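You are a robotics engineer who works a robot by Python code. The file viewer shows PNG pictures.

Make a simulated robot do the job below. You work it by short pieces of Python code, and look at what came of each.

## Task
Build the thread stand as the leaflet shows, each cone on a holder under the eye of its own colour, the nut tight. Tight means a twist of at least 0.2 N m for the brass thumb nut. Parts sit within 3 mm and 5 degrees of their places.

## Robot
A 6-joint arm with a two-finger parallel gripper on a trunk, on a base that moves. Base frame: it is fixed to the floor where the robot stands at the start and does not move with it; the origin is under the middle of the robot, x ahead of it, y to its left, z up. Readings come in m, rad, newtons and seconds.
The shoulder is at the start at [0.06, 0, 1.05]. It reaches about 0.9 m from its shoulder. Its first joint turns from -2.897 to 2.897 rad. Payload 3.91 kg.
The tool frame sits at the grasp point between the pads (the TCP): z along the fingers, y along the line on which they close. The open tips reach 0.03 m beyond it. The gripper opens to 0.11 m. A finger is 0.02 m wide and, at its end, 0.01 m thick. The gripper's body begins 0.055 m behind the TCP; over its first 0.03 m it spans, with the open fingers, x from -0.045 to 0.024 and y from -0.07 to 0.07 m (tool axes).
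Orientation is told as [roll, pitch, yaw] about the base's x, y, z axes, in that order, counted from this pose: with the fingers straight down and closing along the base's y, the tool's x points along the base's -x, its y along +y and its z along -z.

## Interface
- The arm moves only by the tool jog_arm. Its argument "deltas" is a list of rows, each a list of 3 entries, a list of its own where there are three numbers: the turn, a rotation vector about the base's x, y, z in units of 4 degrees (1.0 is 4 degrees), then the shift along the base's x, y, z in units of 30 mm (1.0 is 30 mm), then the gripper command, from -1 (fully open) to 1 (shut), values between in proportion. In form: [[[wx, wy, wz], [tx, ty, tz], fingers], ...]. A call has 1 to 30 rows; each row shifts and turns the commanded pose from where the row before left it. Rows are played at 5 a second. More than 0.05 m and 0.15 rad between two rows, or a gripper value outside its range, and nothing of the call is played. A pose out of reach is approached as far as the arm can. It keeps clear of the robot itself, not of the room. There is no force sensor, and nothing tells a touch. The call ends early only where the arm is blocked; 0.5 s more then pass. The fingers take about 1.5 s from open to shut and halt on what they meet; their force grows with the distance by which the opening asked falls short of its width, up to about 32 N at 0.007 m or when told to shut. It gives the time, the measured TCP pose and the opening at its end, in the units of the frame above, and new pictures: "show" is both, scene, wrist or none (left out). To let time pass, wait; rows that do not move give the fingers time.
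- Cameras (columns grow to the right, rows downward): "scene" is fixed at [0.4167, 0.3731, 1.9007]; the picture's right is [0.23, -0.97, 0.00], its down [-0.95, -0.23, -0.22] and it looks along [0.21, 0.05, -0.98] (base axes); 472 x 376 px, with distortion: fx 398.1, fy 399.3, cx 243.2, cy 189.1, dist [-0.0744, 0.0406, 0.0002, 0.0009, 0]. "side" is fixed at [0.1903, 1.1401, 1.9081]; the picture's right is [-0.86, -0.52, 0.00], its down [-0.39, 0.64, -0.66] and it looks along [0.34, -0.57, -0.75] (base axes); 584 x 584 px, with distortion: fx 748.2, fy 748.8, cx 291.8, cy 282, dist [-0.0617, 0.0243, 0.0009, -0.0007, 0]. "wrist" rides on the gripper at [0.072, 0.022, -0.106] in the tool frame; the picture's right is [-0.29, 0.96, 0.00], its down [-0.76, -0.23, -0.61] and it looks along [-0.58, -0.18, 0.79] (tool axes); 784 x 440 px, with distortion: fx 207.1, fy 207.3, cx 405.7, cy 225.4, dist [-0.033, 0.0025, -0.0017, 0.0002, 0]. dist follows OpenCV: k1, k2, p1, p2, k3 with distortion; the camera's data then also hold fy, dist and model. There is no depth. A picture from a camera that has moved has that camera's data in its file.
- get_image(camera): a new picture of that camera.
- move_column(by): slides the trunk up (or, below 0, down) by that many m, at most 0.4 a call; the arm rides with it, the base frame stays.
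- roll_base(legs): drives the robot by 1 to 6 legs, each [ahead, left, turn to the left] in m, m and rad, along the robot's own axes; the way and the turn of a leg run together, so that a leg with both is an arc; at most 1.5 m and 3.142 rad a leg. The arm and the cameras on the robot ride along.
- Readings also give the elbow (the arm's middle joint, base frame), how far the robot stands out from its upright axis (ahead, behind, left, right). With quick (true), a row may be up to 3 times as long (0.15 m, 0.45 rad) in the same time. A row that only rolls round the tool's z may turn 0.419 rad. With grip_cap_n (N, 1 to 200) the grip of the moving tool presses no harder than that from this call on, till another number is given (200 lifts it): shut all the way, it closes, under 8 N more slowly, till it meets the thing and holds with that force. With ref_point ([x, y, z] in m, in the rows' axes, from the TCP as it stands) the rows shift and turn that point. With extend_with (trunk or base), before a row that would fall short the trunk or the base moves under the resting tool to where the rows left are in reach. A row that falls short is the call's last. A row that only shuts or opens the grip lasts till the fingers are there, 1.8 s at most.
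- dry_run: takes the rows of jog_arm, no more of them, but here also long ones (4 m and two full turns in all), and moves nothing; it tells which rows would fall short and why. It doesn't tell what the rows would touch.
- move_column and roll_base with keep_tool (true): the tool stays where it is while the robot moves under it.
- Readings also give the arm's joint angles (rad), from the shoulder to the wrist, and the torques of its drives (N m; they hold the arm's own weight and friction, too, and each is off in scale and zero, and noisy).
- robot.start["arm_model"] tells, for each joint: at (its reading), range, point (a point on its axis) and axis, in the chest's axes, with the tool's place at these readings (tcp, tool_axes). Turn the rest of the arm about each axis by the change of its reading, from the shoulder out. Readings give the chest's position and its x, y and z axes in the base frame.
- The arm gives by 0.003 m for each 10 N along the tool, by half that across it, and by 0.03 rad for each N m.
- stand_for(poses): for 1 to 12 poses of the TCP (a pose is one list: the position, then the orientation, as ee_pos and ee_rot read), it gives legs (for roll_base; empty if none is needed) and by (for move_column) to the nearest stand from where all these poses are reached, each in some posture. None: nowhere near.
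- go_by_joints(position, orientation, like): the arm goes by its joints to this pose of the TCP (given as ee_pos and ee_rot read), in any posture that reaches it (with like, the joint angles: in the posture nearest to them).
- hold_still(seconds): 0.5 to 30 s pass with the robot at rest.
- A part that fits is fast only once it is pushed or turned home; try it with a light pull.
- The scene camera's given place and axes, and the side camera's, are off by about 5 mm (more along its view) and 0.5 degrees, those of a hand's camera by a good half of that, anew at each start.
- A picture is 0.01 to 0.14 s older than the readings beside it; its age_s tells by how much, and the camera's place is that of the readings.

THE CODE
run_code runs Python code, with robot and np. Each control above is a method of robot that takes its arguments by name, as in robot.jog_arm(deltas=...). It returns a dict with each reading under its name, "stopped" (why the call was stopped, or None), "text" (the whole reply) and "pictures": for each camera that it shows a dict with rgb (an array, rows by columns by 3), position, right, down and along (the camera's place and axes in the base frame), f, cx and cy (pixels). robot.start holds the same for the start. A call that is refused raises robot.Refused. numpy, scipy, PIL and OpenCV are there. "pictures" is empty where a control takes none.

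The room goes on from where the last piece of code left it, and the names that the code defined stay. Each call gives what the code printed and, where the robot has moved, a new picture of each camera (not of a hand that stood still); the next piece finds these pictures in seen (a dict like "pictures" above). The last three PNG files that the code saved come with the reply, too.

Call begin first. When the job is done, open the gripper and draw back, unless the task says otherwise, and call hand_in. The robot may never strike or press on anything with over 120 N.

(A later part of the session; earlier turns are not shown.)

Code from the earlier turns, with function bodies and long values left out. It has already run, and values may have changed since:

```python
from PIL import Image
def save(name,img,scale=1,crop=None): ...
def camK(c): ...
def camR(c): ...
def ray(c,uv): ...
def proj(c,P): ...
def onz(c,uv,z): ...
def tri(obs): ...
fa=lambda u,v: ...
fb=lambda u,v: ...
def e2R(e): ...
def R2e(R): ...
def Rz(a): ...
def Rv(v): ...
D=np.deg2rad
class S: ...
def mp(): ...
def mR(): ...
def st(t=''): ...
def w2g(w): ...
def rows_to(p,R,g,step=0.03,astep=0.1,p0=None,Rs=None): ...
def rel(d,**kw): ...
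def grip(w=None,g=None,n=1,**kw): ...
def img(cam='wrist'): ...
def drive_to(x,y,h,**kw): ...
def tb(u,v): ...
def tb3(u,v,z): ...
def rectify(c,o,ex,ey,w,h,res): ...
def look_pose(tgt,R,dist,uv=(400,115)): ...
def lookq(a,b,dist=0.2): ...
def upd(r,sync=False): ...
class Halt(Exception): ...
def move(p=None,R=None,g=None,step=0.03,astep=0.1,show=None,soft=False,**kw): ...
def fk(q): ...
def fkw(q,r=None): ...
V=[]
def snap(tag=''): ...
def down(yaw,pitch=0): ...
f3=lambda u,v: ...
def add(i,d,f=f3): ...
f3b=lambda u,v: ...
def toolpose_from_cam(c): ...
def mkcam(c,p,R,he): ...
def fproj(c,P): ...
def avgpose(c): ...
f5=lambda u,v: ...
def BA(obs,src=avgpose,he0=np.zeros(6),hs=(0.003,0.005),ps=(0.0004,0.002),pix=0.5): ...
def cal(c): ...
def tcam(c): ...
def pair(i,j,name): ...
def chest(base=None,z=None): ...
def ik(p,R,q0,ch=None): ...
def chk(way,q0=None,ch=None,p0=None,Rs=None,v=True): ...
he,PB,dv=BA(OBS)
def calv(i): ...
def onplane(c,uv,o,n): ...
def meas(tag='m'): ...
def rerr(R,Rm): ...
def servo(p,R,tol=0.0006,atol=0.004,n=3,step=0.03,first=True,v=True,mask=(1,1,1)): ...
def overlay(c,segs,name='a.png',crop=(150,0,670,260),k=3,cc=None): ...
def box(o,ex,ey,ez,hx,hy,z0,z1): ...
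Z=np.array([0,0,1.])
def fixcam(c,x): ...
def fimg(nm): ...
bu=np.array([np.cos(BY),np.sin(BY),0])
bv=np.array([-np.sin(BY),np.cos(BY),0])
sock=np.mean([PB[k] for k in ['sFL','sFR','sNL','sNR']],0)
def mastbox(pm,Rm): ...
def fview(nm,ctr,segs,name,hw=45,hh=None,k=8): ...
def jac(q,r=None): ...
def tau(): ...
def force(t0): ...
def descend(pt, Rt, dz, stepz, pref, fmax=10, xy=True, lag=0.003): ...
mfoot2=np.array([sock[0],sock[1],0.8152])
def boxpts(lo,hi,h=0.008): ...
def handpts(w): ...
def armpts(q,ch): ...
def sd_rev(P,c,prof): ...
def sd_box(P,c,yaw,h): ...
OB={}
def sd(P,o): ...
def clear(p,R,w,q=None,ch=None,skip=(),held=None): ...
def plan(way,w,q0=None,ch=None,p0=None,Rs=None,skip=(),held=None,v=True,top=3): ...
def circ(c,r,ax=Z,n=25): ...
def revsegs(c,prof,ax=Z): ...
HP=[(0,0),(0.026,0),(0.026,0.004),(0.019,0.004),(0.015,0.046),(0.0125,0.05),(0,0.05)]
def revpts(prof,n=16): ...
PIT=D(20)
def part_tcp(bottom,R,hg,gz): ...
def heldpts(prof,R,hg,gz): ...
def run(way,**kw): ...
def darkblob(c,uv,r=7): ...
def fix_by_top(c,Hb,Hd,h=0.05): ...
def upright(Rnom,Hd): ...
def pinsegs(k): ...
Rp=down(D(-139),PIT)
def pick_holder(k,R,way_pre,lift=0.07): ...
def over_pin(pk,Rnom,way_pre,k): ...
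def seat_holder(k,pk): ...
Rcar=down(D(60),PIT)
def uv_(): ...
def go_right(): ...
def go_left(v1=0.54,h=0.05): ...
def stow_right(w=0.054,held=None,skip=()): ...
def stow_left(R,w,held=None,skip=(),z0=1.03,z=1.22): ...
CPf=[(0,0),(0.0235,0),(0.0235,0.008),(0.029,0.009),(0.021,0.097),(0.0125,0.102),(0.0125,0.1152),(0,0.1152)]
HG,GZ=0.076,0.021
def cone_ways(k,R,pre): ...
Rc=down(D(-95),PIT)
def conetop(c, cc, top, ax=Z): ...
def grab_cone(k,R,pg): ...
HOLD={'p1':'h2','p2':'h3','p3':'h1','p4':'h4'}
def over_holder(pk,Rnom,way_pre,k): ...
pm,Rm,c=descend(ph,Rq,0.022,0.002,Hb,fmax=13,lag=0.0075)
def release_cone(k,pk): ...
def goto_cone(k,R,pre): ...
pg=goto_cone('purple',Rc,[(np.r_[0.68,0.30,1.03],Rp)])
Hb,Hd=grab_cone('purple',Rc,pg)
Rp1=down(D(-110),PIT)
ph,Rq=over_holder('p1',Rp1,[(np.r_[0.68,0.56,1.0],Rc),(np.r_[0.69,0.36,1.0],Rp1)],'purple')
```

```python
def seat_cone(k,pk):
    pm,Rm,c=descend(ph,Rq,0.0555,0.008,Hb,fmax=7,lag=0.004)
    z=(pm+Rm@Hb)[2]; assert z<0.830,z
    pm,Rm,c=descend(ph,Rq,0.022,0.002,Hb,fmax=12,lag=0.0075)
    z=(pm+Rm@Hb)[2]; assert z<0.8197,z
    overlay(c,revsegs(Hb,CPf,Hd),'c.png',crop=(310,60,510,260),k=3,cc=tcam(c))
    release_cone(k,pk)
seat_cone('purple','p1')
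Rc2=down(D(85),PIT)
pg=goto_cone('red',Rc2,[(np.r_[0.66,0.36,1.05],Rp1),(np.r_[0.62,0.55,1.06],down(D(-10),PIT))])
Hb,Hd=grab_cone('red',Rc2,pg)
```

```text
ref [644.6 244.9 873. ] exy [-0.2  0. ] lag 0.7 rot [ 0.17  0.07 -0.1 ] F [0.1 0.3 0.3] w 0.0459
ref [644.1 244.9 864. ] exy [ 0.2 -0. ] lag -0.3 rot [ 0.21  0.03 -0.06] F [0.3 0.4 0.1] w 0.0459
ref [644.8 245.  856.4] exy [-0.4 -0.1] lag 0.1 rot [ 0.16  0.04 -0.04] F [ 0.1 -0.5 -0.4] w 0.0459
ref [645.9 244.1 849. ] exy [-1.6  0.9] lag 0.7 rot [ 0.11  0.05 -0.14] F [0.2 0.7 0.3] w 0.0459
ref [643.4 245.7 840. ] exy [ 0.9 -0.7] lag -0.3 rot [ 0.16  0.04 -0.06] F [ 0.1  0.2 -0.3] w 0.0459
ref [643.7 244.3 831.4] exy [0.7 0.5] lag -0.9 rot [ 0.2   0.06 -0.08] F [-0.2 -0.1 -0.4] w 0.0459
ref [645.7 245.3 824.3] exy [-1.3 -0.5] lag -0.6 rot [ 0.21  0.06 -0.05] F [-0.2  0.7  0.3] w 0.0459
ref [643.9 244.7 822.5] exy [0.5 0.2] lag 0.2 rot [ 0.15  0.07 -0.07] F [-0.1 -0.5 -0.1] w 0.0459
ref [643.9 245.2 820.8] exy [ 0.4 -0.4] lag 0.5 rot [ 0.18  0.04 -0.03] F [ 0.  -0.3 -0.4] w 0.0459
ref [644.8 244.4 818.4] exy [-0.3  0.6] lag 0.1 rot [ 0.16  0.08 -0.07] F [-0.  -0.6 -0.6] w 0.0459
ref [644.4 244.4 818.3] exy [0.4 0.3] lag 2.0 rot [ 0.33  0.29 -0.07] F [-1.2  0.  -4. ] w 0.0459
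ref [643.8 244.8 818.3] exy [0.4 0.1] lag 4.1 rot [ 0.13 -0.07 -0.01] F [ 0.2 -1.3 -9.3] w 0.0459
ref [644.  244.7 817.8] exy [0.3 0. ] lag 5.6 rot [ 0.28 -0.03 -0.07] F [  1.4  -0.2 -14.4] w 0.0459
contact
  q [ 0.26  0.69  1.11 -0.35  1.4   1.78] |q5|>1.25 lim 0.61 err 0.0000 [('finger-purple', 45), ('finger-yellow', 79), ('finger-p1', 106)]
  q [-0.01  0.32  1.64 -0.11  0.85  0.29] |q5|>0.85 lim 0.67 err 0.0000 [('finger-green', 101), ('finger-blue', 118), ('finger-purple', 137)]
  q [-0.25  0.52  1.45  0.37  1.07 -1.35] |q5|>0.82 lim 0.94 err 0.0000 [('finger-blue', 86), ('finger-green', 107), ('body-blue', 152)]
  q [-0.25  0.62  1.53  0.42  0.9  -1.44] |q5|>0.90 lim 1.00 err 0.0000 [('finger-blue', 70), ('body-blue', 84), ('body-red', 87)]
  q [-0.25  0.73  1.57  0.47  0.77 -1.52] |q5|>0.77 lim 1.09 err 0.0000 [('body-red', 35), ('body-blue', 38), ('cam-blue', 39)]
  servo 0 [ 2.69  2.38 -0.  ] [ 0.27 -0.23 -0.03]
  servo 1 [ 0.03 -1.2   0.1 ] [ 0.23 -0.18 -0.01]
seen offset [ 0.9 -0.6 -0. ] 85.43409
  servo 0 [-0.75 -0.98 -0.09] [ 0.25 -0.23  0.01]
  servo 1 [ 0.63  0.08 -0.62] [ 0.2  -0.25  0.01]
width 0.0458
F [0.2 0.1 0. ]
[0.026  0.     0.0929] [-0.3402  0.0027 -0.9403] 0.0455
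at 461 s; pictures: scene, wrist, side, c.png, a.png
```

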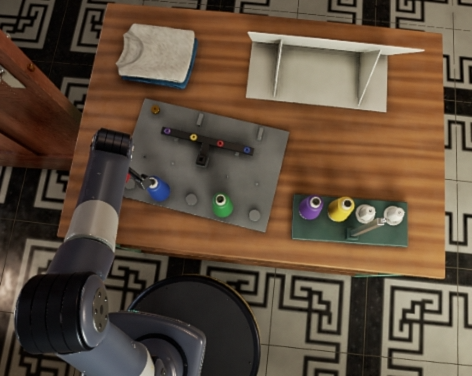

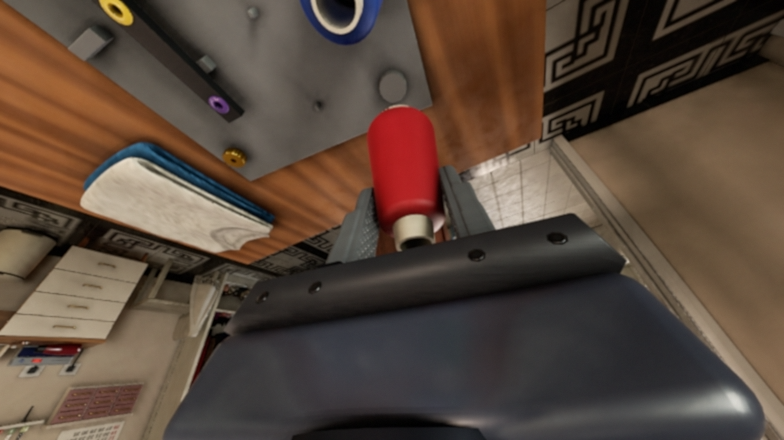

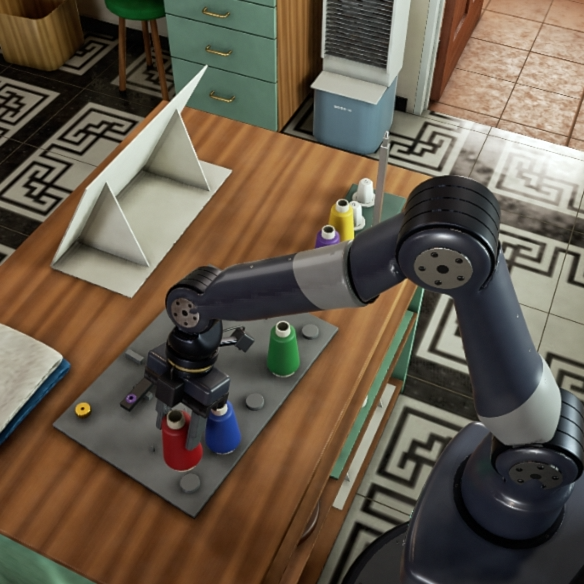

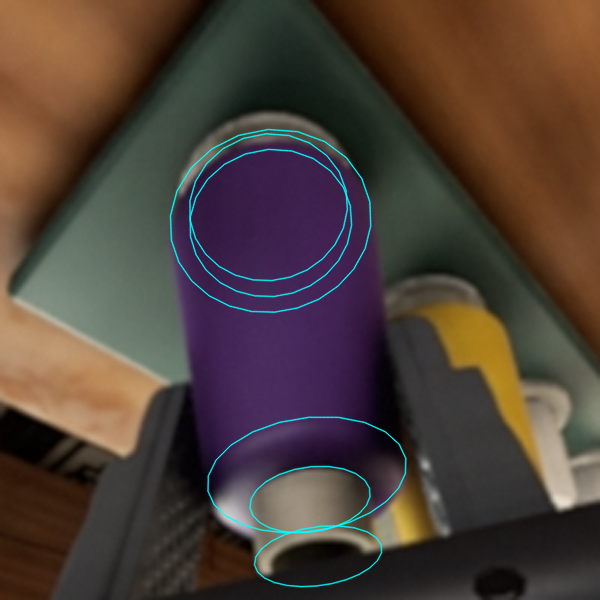

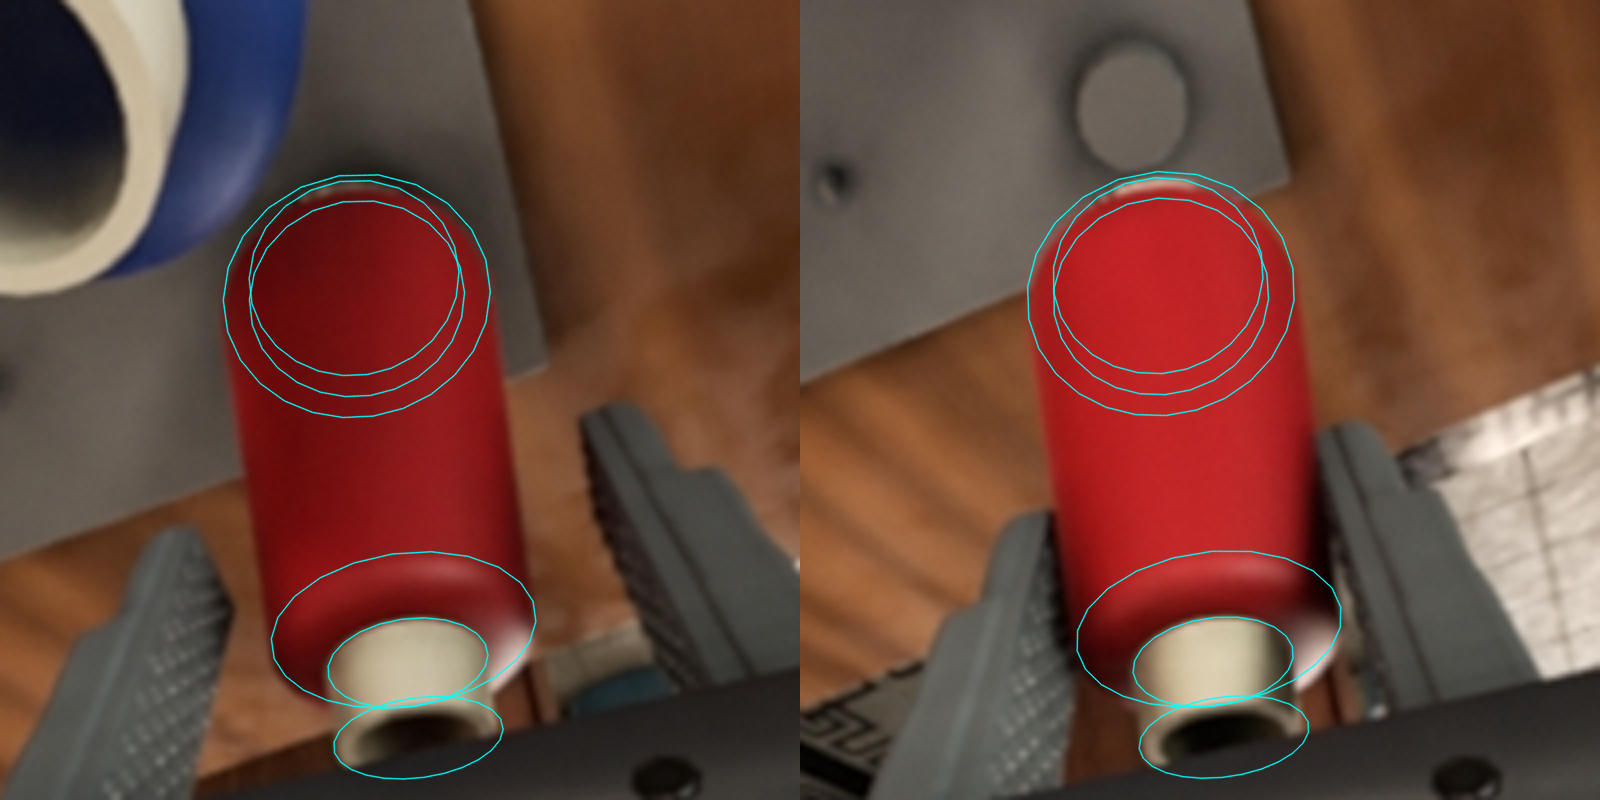

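```python
stow_left(Rcar,0.046,heldpts(CPf,Rc2,HG,GZ),['red'],z0=1.07,z=1.25)
go_right()
Rr3=down(D(143),PIT)
ph,Rq=over_holder('p3',Rr3,[([0.69,-0.08,1.18],down(D(125),PIT)),([0.71,-0.01,1.01],Rr3)],'red')
fview('side',PB['p3']+Z*0.04,revsegs(mp()+mR()@Hb,CPf,mR()@Hd),'c.png',45,65,7);
```

```text
at [ 0.2202 -0.4543] [0.276, -0.4227, 0.562]
  q [ 0.    0.48  1.05  0.35  1.63 -1.6 ] |q5|>1.57 lim 0.38 err 0.0000 [('held-mast', 174), ('finger-mast', 195), ('held-p4', 223)]
  q [-0.1   0.8   1.05  0.34  1.39 -1.92] |q5|>1.39 lim 0.42 err 0.0000 [('held-p4', 45), ('held-h4', 50), ('held-h1', 84)]
  q [-0.26  0.93  0.87  0.35  1.4  -1.74] |q5|>1.39 lim 0.61 err 0.0000 [('held-yellow', 28), ('held-mast', 33), ('held-p3', 34)]
  q [-0.26  1.03  0.94  0.37  1.23 -1.8 ] |q5|>1.23 lim 0.65 err 0.0000 [('held-yellow', 20), ('finger-yellow', 21), ('held-sock', 22)]
  servo 0 [ 1.46  0.16 -0.13] [-0.35 -0.08  0.32]
  servo 1 [ 0.56 -1.08  0.05] [ 0.45  0.02 -0.32]
  servo 2 [-0.38  0.89 -1.05] [ 0.03 -0.13 -0.34]
over pin [ 0.1 -1.  13.1]
at 482 s; pictures: scene, wrist, side, b.png, c.png
```

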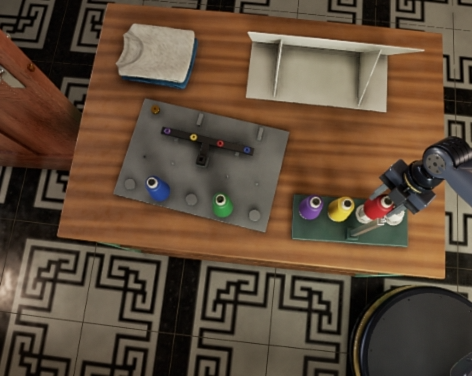

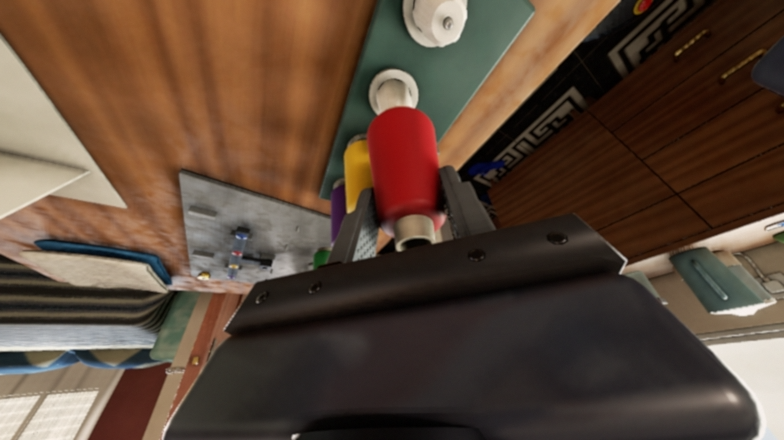

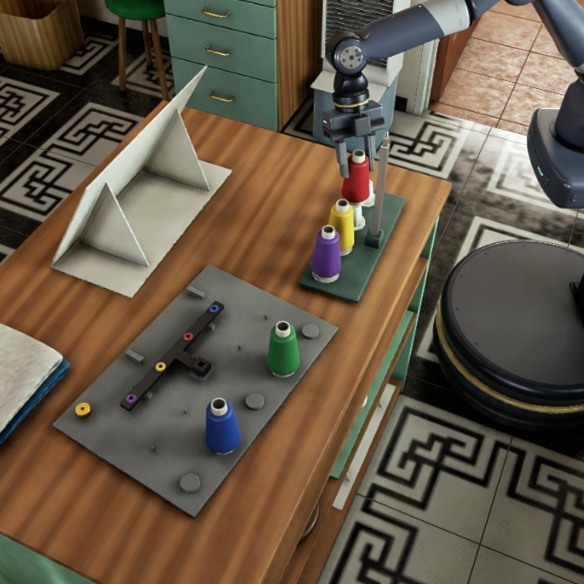

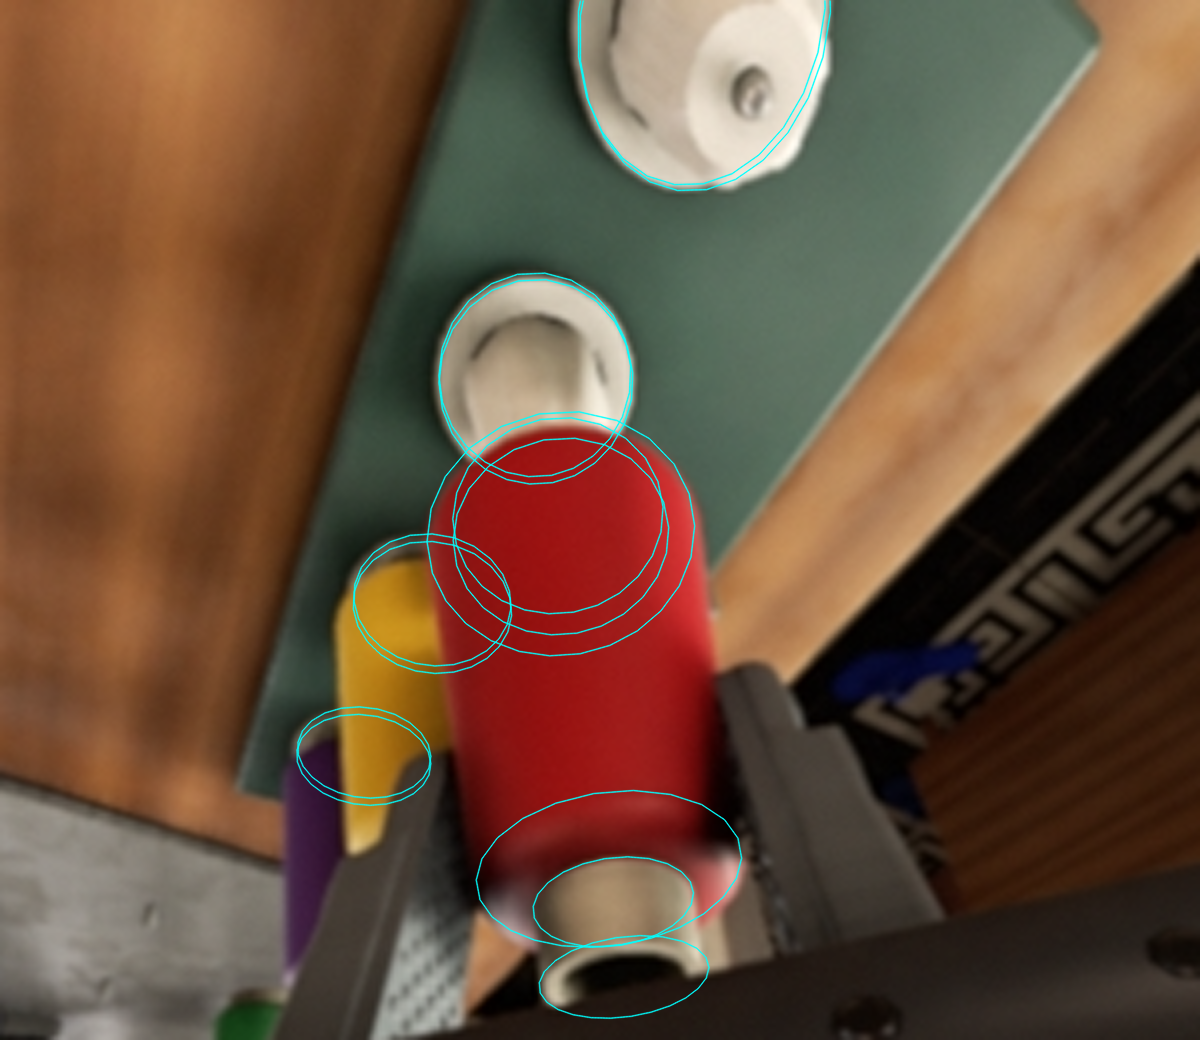

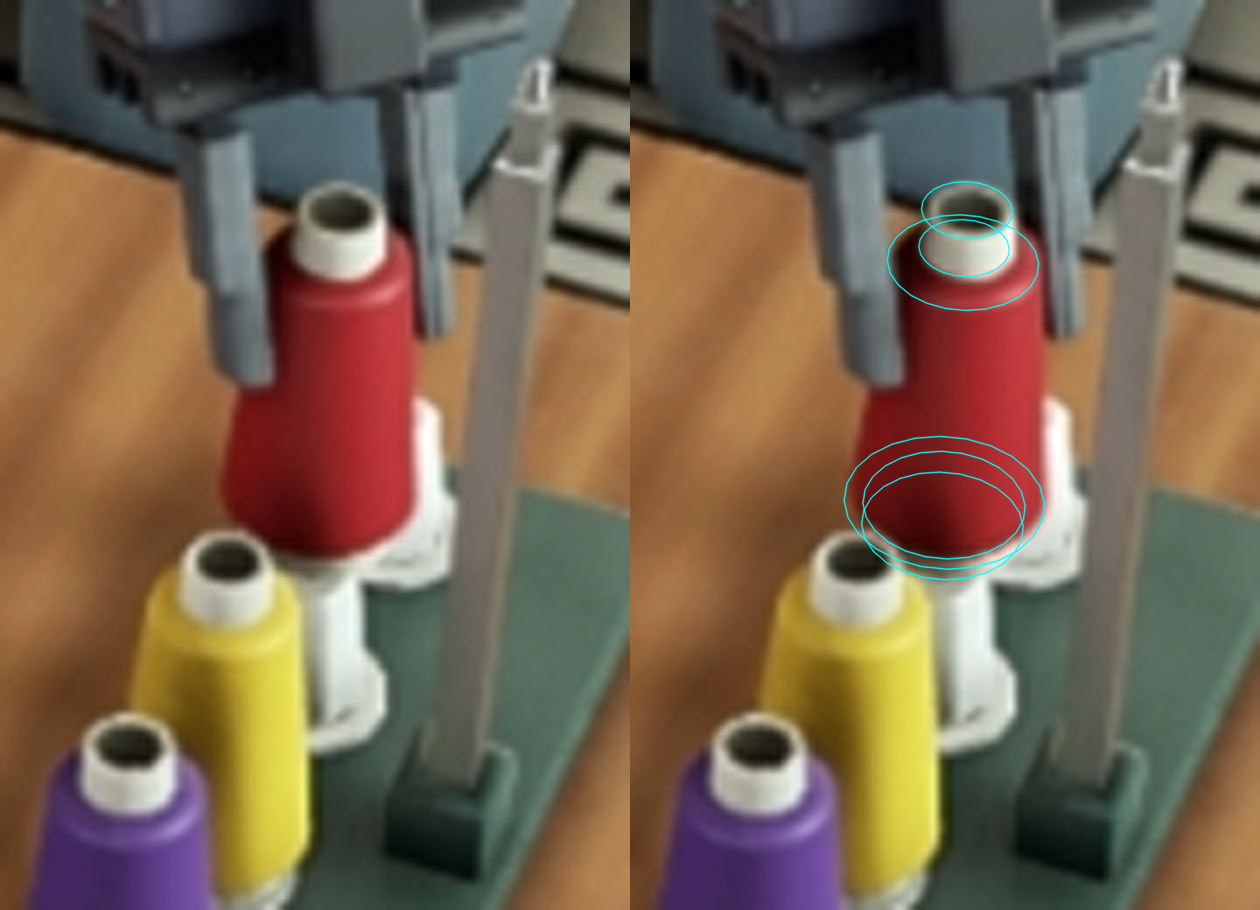

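```python
seat_cone('red','p3')
stow_right(0.062); go_left(0.54)
pg=goto_cone('blue',Rc2,[(np.r_[0.58,0.62,1.1],Rc2)])
Hb,Hd=grab_cone('blue',Rc2,pg)
```

```text
ref [667.4  90.6 874.7] exy [-0.1  0.5] lag 0.3 rot [ 0.01 -0.11 -0.34] F [-0.1  0.2 -0.1] w 0.0455
ref [667.7  90.6 864.9] exy [-0.6  0.6] lag -1.5 rot [-0.03 -0.17 -0.27] F [-0.1  0.3 -0.3] w 0.0455
ref [667.8  90.5 856.9] exy [-0.5  0.7] lag -1.5 rot [-0.   -0.1  -0.29] F [-0.1  0.1  0.3] w 0.0455
ref [667.7  91.1 848.8] exy [-0.4  0.1] lag -1.6 rot [-0.01 -0.11 -0.31] F [-0.2  0.2  0.3] w 0.0455
ref [667.   90.5 841.5] exy [0.2 0.7] lag -0.9 rot [ 0.01 -0.11 -0.3 ] F [-0.2  0.2 -0.4] w 0.0455
ref [667.2  91.2 833. ] exy [ 0.1 -0.1] lag -1.4 rot [ 0.   -0.12 -0.28] F [-0.2 -0.8  0.6] w 0.0455
ref [666.2  91.9 825.2] exy [ 1.  -0.7] lag -1.7 rot [-0.   -0.12 -0.29] F [-0.3 -0.1  0.5] w 0.0455
ref [667.9  89.8 822.1] exy [-0.6  1.4] lag -1.1 rot [ 0.   -0.11 -0.28] F [ 0.2 -0.4  0. ] w 0.0455
ref [666.4  92.6 821.3] exy [ 0.8 -1.4] lag 0.1 rot [-0.01 -0.12 -0.31] F [ 0.4 -0.9  0.2] w 0.0455
ref [667.4  91.7 819.5] exy [-0.2 -0.6] lag 0.2 rot [ 0.02 -0.13 -0.26] F [-0.  -0.  -0.4] w 0.0455
ref [668.   91.2 818.4] exy [-0.6  0.1] lag 1.2 rot [-0.11 -0.06 -0.25] F [ 0.1  0.6 -3.7] w 0.0455
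ref [668.1  91.3 818.3] exy [-0.5  0.3] lag 3.1 rot [-0.22  0.05 -0.28] F [ 0.5  1.2 -8.7] w 0.0455
ref [668.1  91.3 818.3] exy [-0.5  0.3] lag 5.1 rot [-0.28  0.08 -0.26] F [  0.9   1.2 -10.9] w 0.0455
ref [668.6  91.7 818.6] exy [-1.2  0. ] lag 7.4 rot [-0.31  0.02 -0.28] F [  1.5   1.1 -16.5] w 0.0455
contact
at [0.1724 0.5359] [0.1031, 0.5534, 0.054]
  q [ 0.07  0.34  1.48  0.36  1.32 -1.59] |q5|>1.32 lim 0.56 err 0.0000 [('finger-green', 193), ('body-blue', 229), ('cam-green', 234)]
  q [-0.    0.48  1.51  0.38  1.13 -1.59] |q5|>1.13 lim 0.74 err 0.0000 [('body-blue', 153), ('cam-green', 169), ('finger-green', 178)]
  q [-0.    0.59  1.59  0.43  0.95 -1.68] |q5|>0.95 lim 0.94 err 0.0000 [('body-blue', 87), ('cam-green', 104), ('finger-mat', 119)]
  q [-0.    0.7   1.63  0.48  0.83 -1.75] |q5|>0.83 lim 1.03 err 0.0000 [('body-blue', 35), ('cam-green', 59), ('finger-mat', 64)]
  servo 0 [ 0.5  -1.4   1.24] [-0.18 -0.05 -0.23]
  servo 1 [-1.09  1.   -1.29] [-0.17 -0.04 -0.15]
seen offset [ 1.8 -0.4 -0. ] 93.37197
  servo 0 [0.53 2.11 0.73] [-0.15 -0.   -0.29]
  servo 1 [ 0.05 -0.34  0.23] [-0.11 -0.06 -0.23]
width 0.045
F [-1.6  0.8  3.1]
[0.0263 0.     0.092 ] [-0.3433  0.0033 -0.9392] 0.045
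at 522 s; pictures: scene, wrist, side, c.png, a.png
```

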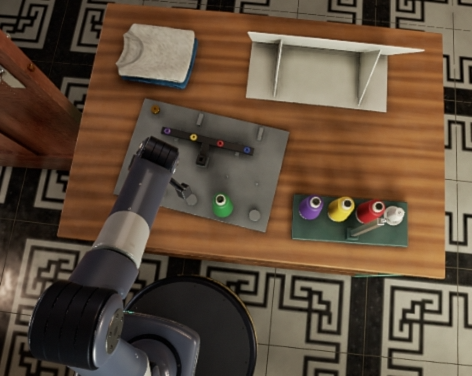

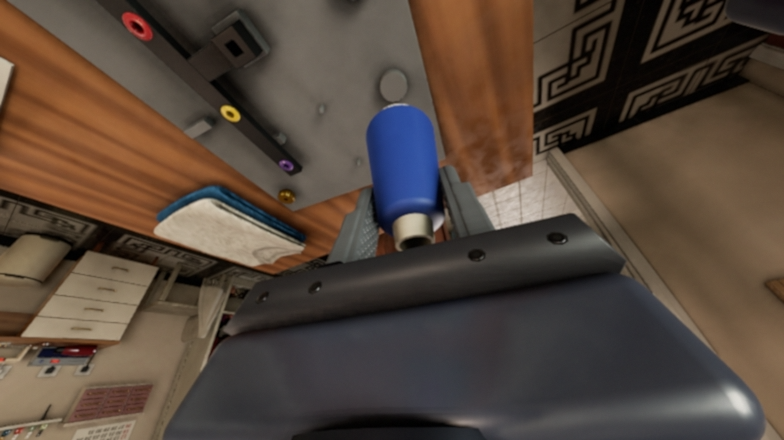

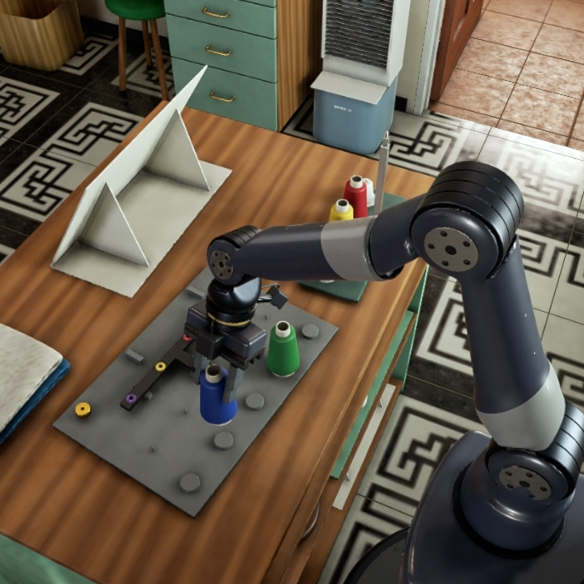

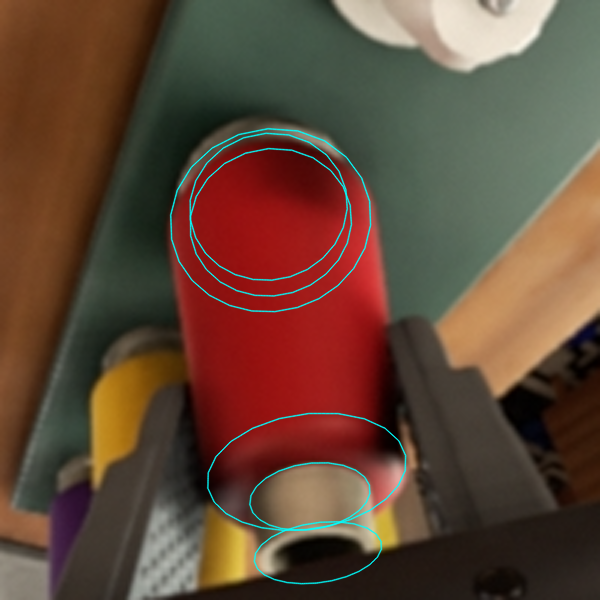

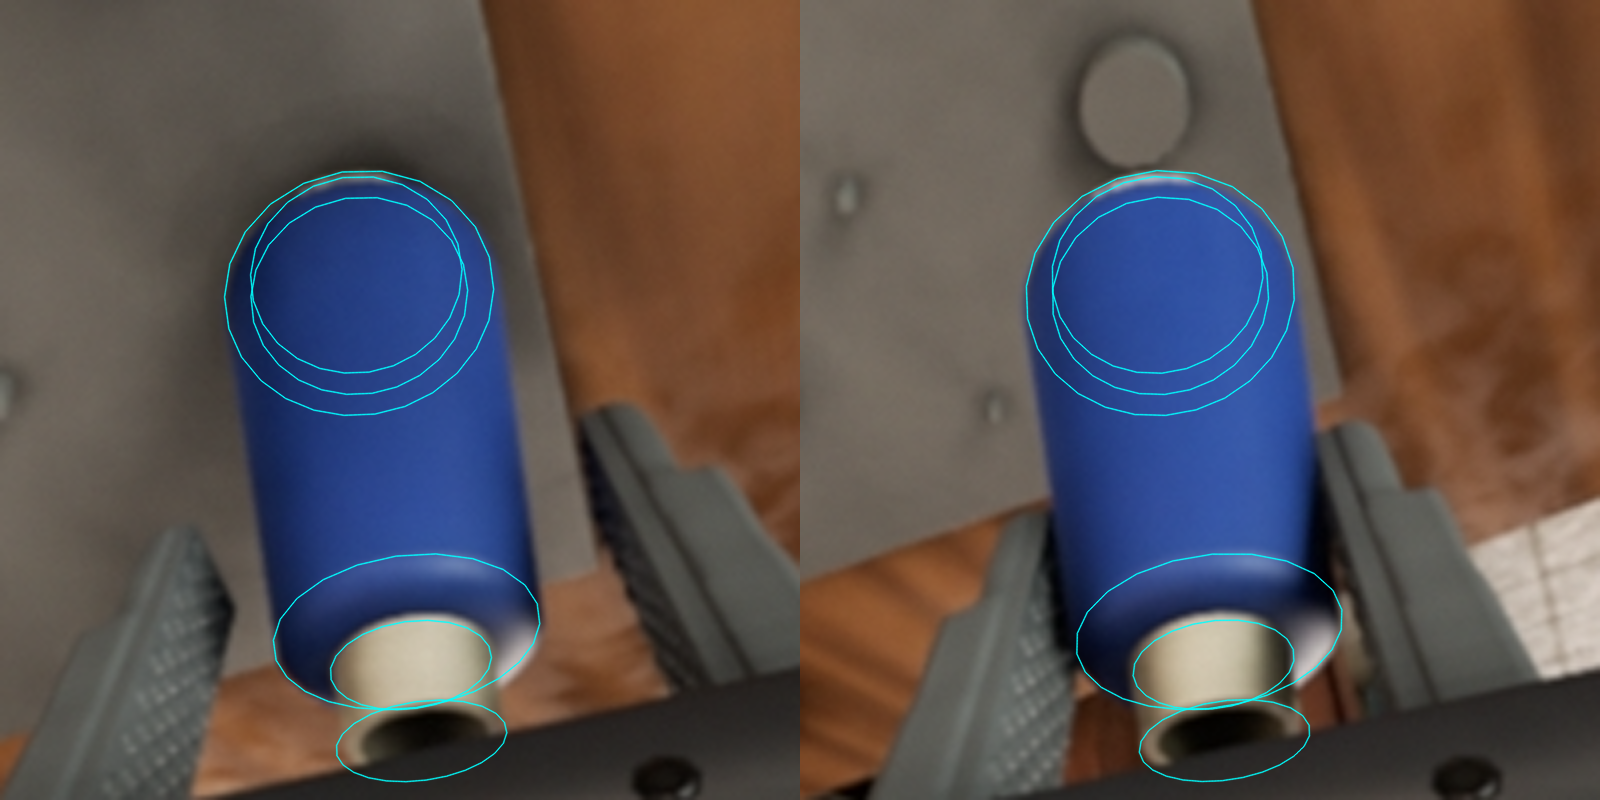

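```python
stow_left(Rcar,0.046,heldpts(CPf,Rc2,HG,GZ),['blue'],z0=1.07,z=1.25)
go_right()
Rr4=down(D(118),PIT)
ph,Rq=over_holder('p4',Rr4,[([0.68,-0.10,1.18],down(D(110),PIT)),([0.69,-0.04,1.02],Rr4)],'blue')
ph=ph+np.array([0.0007,0,0])
```

```text
at [ 0.2224 -0.4486] [0.2774, -0.4168, 0.557]
  q [ 0.03  0.36  1.21  0.34  1.52 -1.4 ] |q5|>1.52 lim 0.44 err 0.0000 [('held-mast', 190), ('held-red', 213), ('finger-mast', 214)]
  q [-0.07  0.61  1.33  0.38  1.17 -1.58] |q5|>1.17 lim 0.55 err 0.0000 [('held-p4', 59), ('held-h4', 62), ('held-red', 79)]
  q [-0.15  0.7   1.26  0.38  1.13 -1.51] |q5|>1.13 lim 0.85 err 0.0000 [('held-red', 28), ('held-p4', 37), ('held-h4', 38)]
  q [-0.15  0.83  1.33  0.43  0.95 -1.6 ] |q5|>0.95 lim 0.93 err 0.0000 [('held-red', 20), ('held-h1', 24), ('finger-red', 37)]
  servo 0 [-1.41  0.63  0.53] [-0.1   0.17  0.01]
  servo 1 [ 1.36 -1.24 -0.86] [-0.15  0.14 -0.01]
  servo 2 [ 0.7  -0.59  1.01] [-0.1   0.12 -0.05]
over pin [-0.5  0.7 11. ]
at 541 s; pictures: scene, wrist, side, b.png
```

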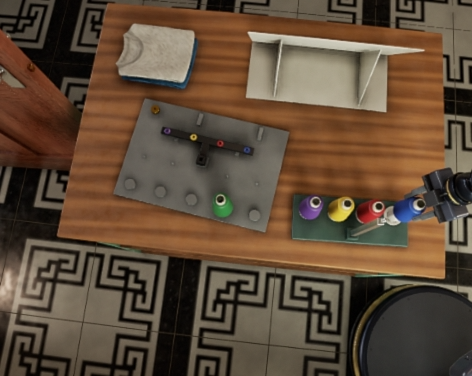

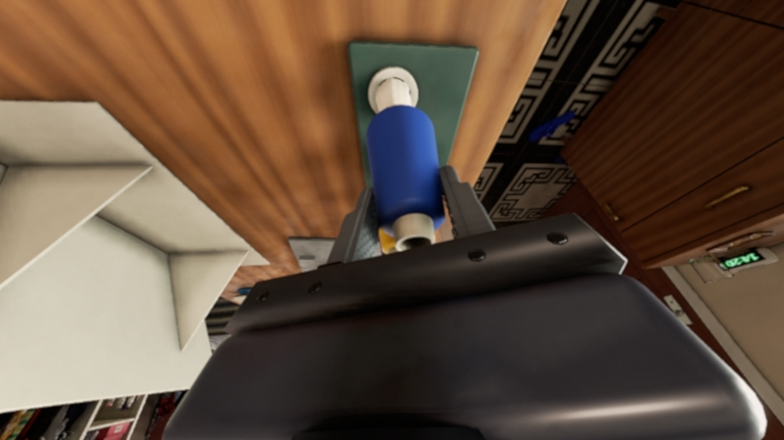

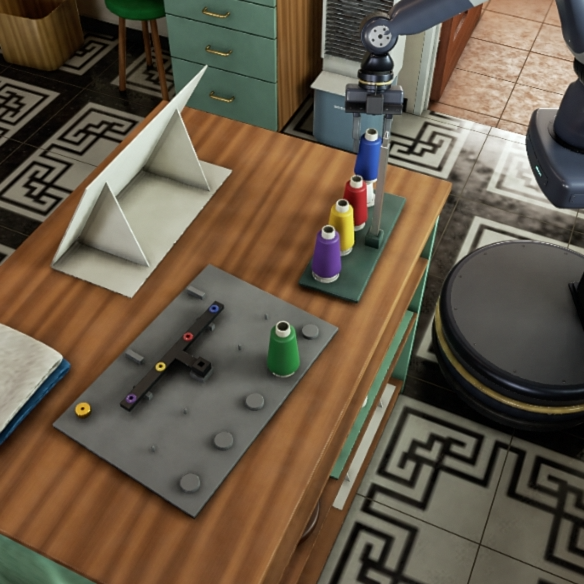

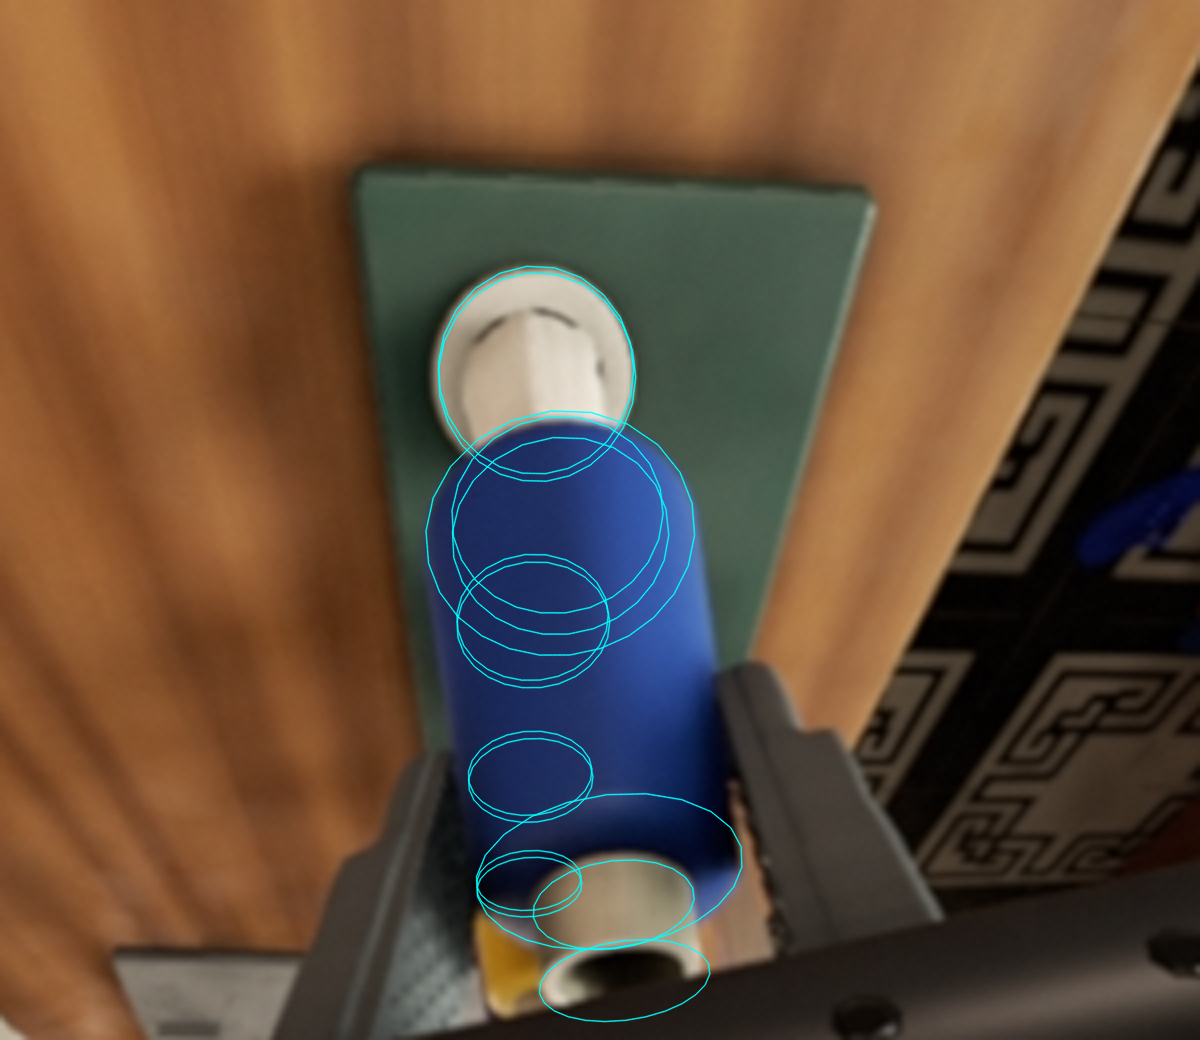

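```python
seat_cone('blue','p4')
stow_right(0.062); go_left(0.27,0.127)
mtop=np.array([sock[0],sock[1],1.083])
way=[]
for yaw,pit in [(50,0),(8,0),(-50,0),(-110,0),(8,30),(-70,30)]:
    R=down(D(yaw),D(pit)); p=look_pose(mtop,R,0.18 if pit==0 else 0.175,(405,135)); way.append((p,R))
print([w[0] for w in way])
print(plan(way,0.11))
```

```text
ref [680.1  14.5 872.1] exy [-0.  -0.3] lag 0.1 rot [-0.11  0.09 -0.01] F [-0.4  0.1 -0.6] w 0.045
ref [679.6  13.8 863.9] exy [0.5 0.4] lag -0.1 rot [-0.13  0.11  0.01] F [-0.6 -0.6  0.6] w 0.045
ref [680.2  13.4 856.1] exy [-0.2  0.7] lag 0.1 rot [-0.11  0.1  -0.03] F [-0.3 -0.4  0.4] w 0.045
ref [679.6  14.6 848.1] exy [ 0.7 -0.3] lag 0.2 rot [-0.15  0.23  0.  ] F [-0.7 -0.2 -0.1] w 0.045
ref [681.   14.5 840. ] exy [-1.  -0.3] lag 0.0 rot [-0.11  0.13  0.02] F [-0.3 -0.3  0.2] w 0.045
ref [679.9  13.7 833. ] exy [0.2 0.5] lag 1.1 rot [-0.11  0.13 -0.05] F [-0.6 -0.6 -0. ] w 0.045
ref [678.7  14.2 826.3] exy [1.4 0.1] lag 1.9 rot [-0.17  0.15 -0.  ] F [-0.6  0.2 -0.8] w 0.045
ref [679.9  13.5 824.3] exy [0.2 0.8] lag -0.1 rot [-0.16  0.13 -0.  ] F [ 0.  -0.5  0.5] w 0.045
ref [680.1  12.9 821.7] exy [-0.   1.2] lag -0.7 rot [-0.07  0.14 -0.03] F [ 0.1 -1.3  1.3] w 0.045
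ref [680.9  14.7 819.7] exy [-0.6 -0.4] lag -0.7 rot [-0.19  0.23  0.03] F [-0.1 -0.8  0.8] w 0.045
ref [680.7  14.6 819.6] exy [-0.5 -0.2] lag 1.3 rot [-0.21  0.25  0.03] F [ 0.2 -0.4 -4.6] w 0.045
ref [680.7  14.7 819.6] exy [-0.5 -0.2] lag 3.3 rot [-0.27  0.22  0.03] F [ 0.5 -1.  -8.3] w 0.045
ref [680.8  14.9 819.6] exy [-0.6 -0.4] lag 5.2 rot [-0.26  0.2   0.04] F [  1.4   2.1 -13.8] w 0.045
contact
at [0.1691 0.2695] [0.1336, 0.2887, 0.126]
[array([0.6239, 0.1372, 1.1529]), array([0.6296, 0.1188, 1.1529]), array([0.6154, 0.0969, 1.1529]), array([0.5885, 0.0978, 1.1529]), array([0.5949, 0.1135, 1.1531]), array([0.5942, 0.1268, 1.1531])]
  q [ 0.48  0.43  1.16 -0.    1.55 -1.22] |q5|>1.51 lim 0.45 err 0.0000 [('finger-mast', 50), ('body-mast', 111), ('cam-mast', 146)]
  q [ 0.51  0.46  1.11 -0.    1.57 -0.52] |q5|>1.56 lim 0.44 err 0.0000 [('finger-mast', 51), ('body-mast', 111), ('cam-mast', 147)]
  q [ 0.57  0.45  1.13 -0.    1.56  0.43] |q5|>1.56 lim 0.44 err 0.0000 [('finger-mast', 49), ('body-mast', 111), ('cam-mast', 147)]
  q [ 0.59  0.38  1.22 -0.    1.54  1.46] |q5|>1.54 lim 0.45 err 0.0000 [('finger-mast', 49), ('body-mast', 111), ('cam-mast', 146)]
  q [ 0.7   0.17  1.56  0.39  1.03 -0.86] |q5|>1.02 lim 0.52 err 0.0000 [('finger-mast', 46), ('body-mast', 104), ('cam-mast', 142)]
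  q [ 0.32  0.21  1.52 -0.48  1.17  1.16] |q5|>0.88 lim 0.84 err 0.0000 [('finger-mast', 48), ('body-mast', 102), ('cam-mast', 139)]
(True, 0.04586230899043781, array([ 0.3217,  0.2101,  0.    ,  1.5176, -0.4837,  1.1693,  1.1627]))
at 566 s; pictures: scene, wrist, side, c.png
```

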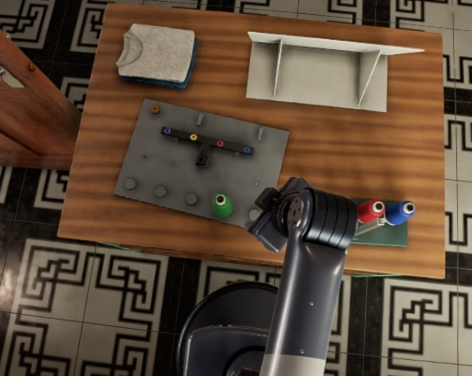

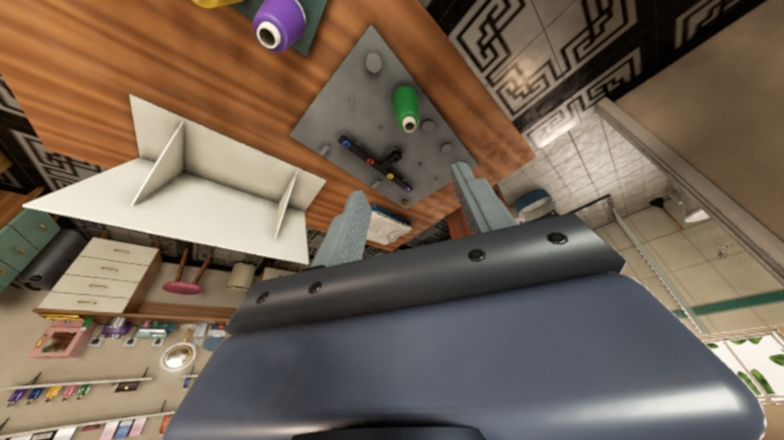

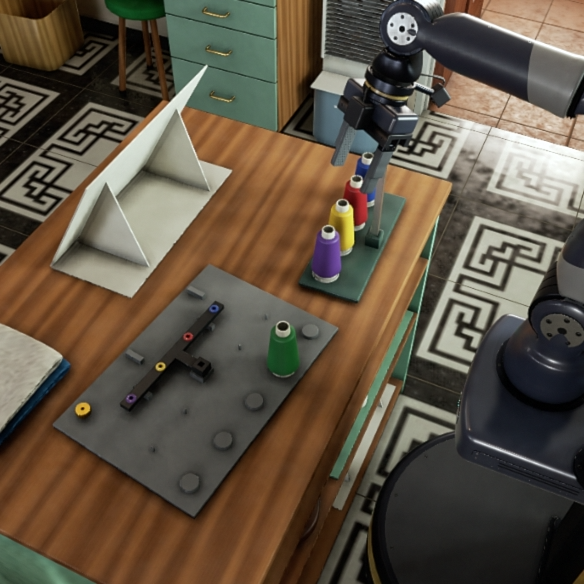

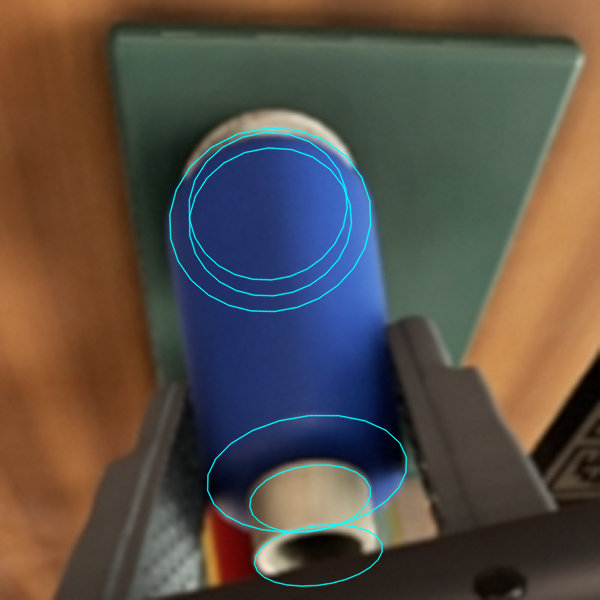

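```python
grip(0.11)
MV=[]
for p,R in way:
    move(p-Z*0.015,R,astep=0.12); snap('mtop'); MV.append(len(V)-1)
print(MV)
def tiles(idx,P,hw=22,k=11,segs=(),cams=None):
    out=[];org=[]
    for n,i in enumerate(idx):
        cc=cal(V[i]) if cams is None else cams[n]; u,v=np.round(fproj(cc,P)[0]).astype(int)
        org.append((u-hw,v-hw)); out.append(overlay(V[i],list(segs),None,(u-hw,v-hw,u+hw,v+hw),k,cc=cc))
    return out,org
def grid(t,n=3): return np.vstack([np.hstack(t[i:i+n]) for i in range(0,len(t),n)])
t,org=tiles(MV,mtop-Z*0.004); Image.fromarray(grid(t)).save('a.png'); print(org)
mm=box(mfoot2,bu,bv,Z,0.007,0.007,0.25,0.24)+box(mfoot2,bu,bv,Z,0.0045,0.0045,0.25,0.268)[1:]+[circ(mfoot2+Z*0.28,0.0025)]
t,org=tiles(MV,mtop-Z*0.004,segs=mm); Image.fromarray(grid(t)).save('b.png')
pair(MV[1],MV[4],'c.png')
```

```text
[286, 287, 288, 289, 290, 291]
[(np.int64(384), np.int64(116)), (np.int64(383), np.int64(118)), (np.int64(383), np.int64(118)), (np.int64(384), np.int64(119)), (np.int64(384), np.int64(124)), (np.int64(385), np.int64(126))]
at 582 s; pictures: scene, wrist, side, a.png, b.png, c.png
```

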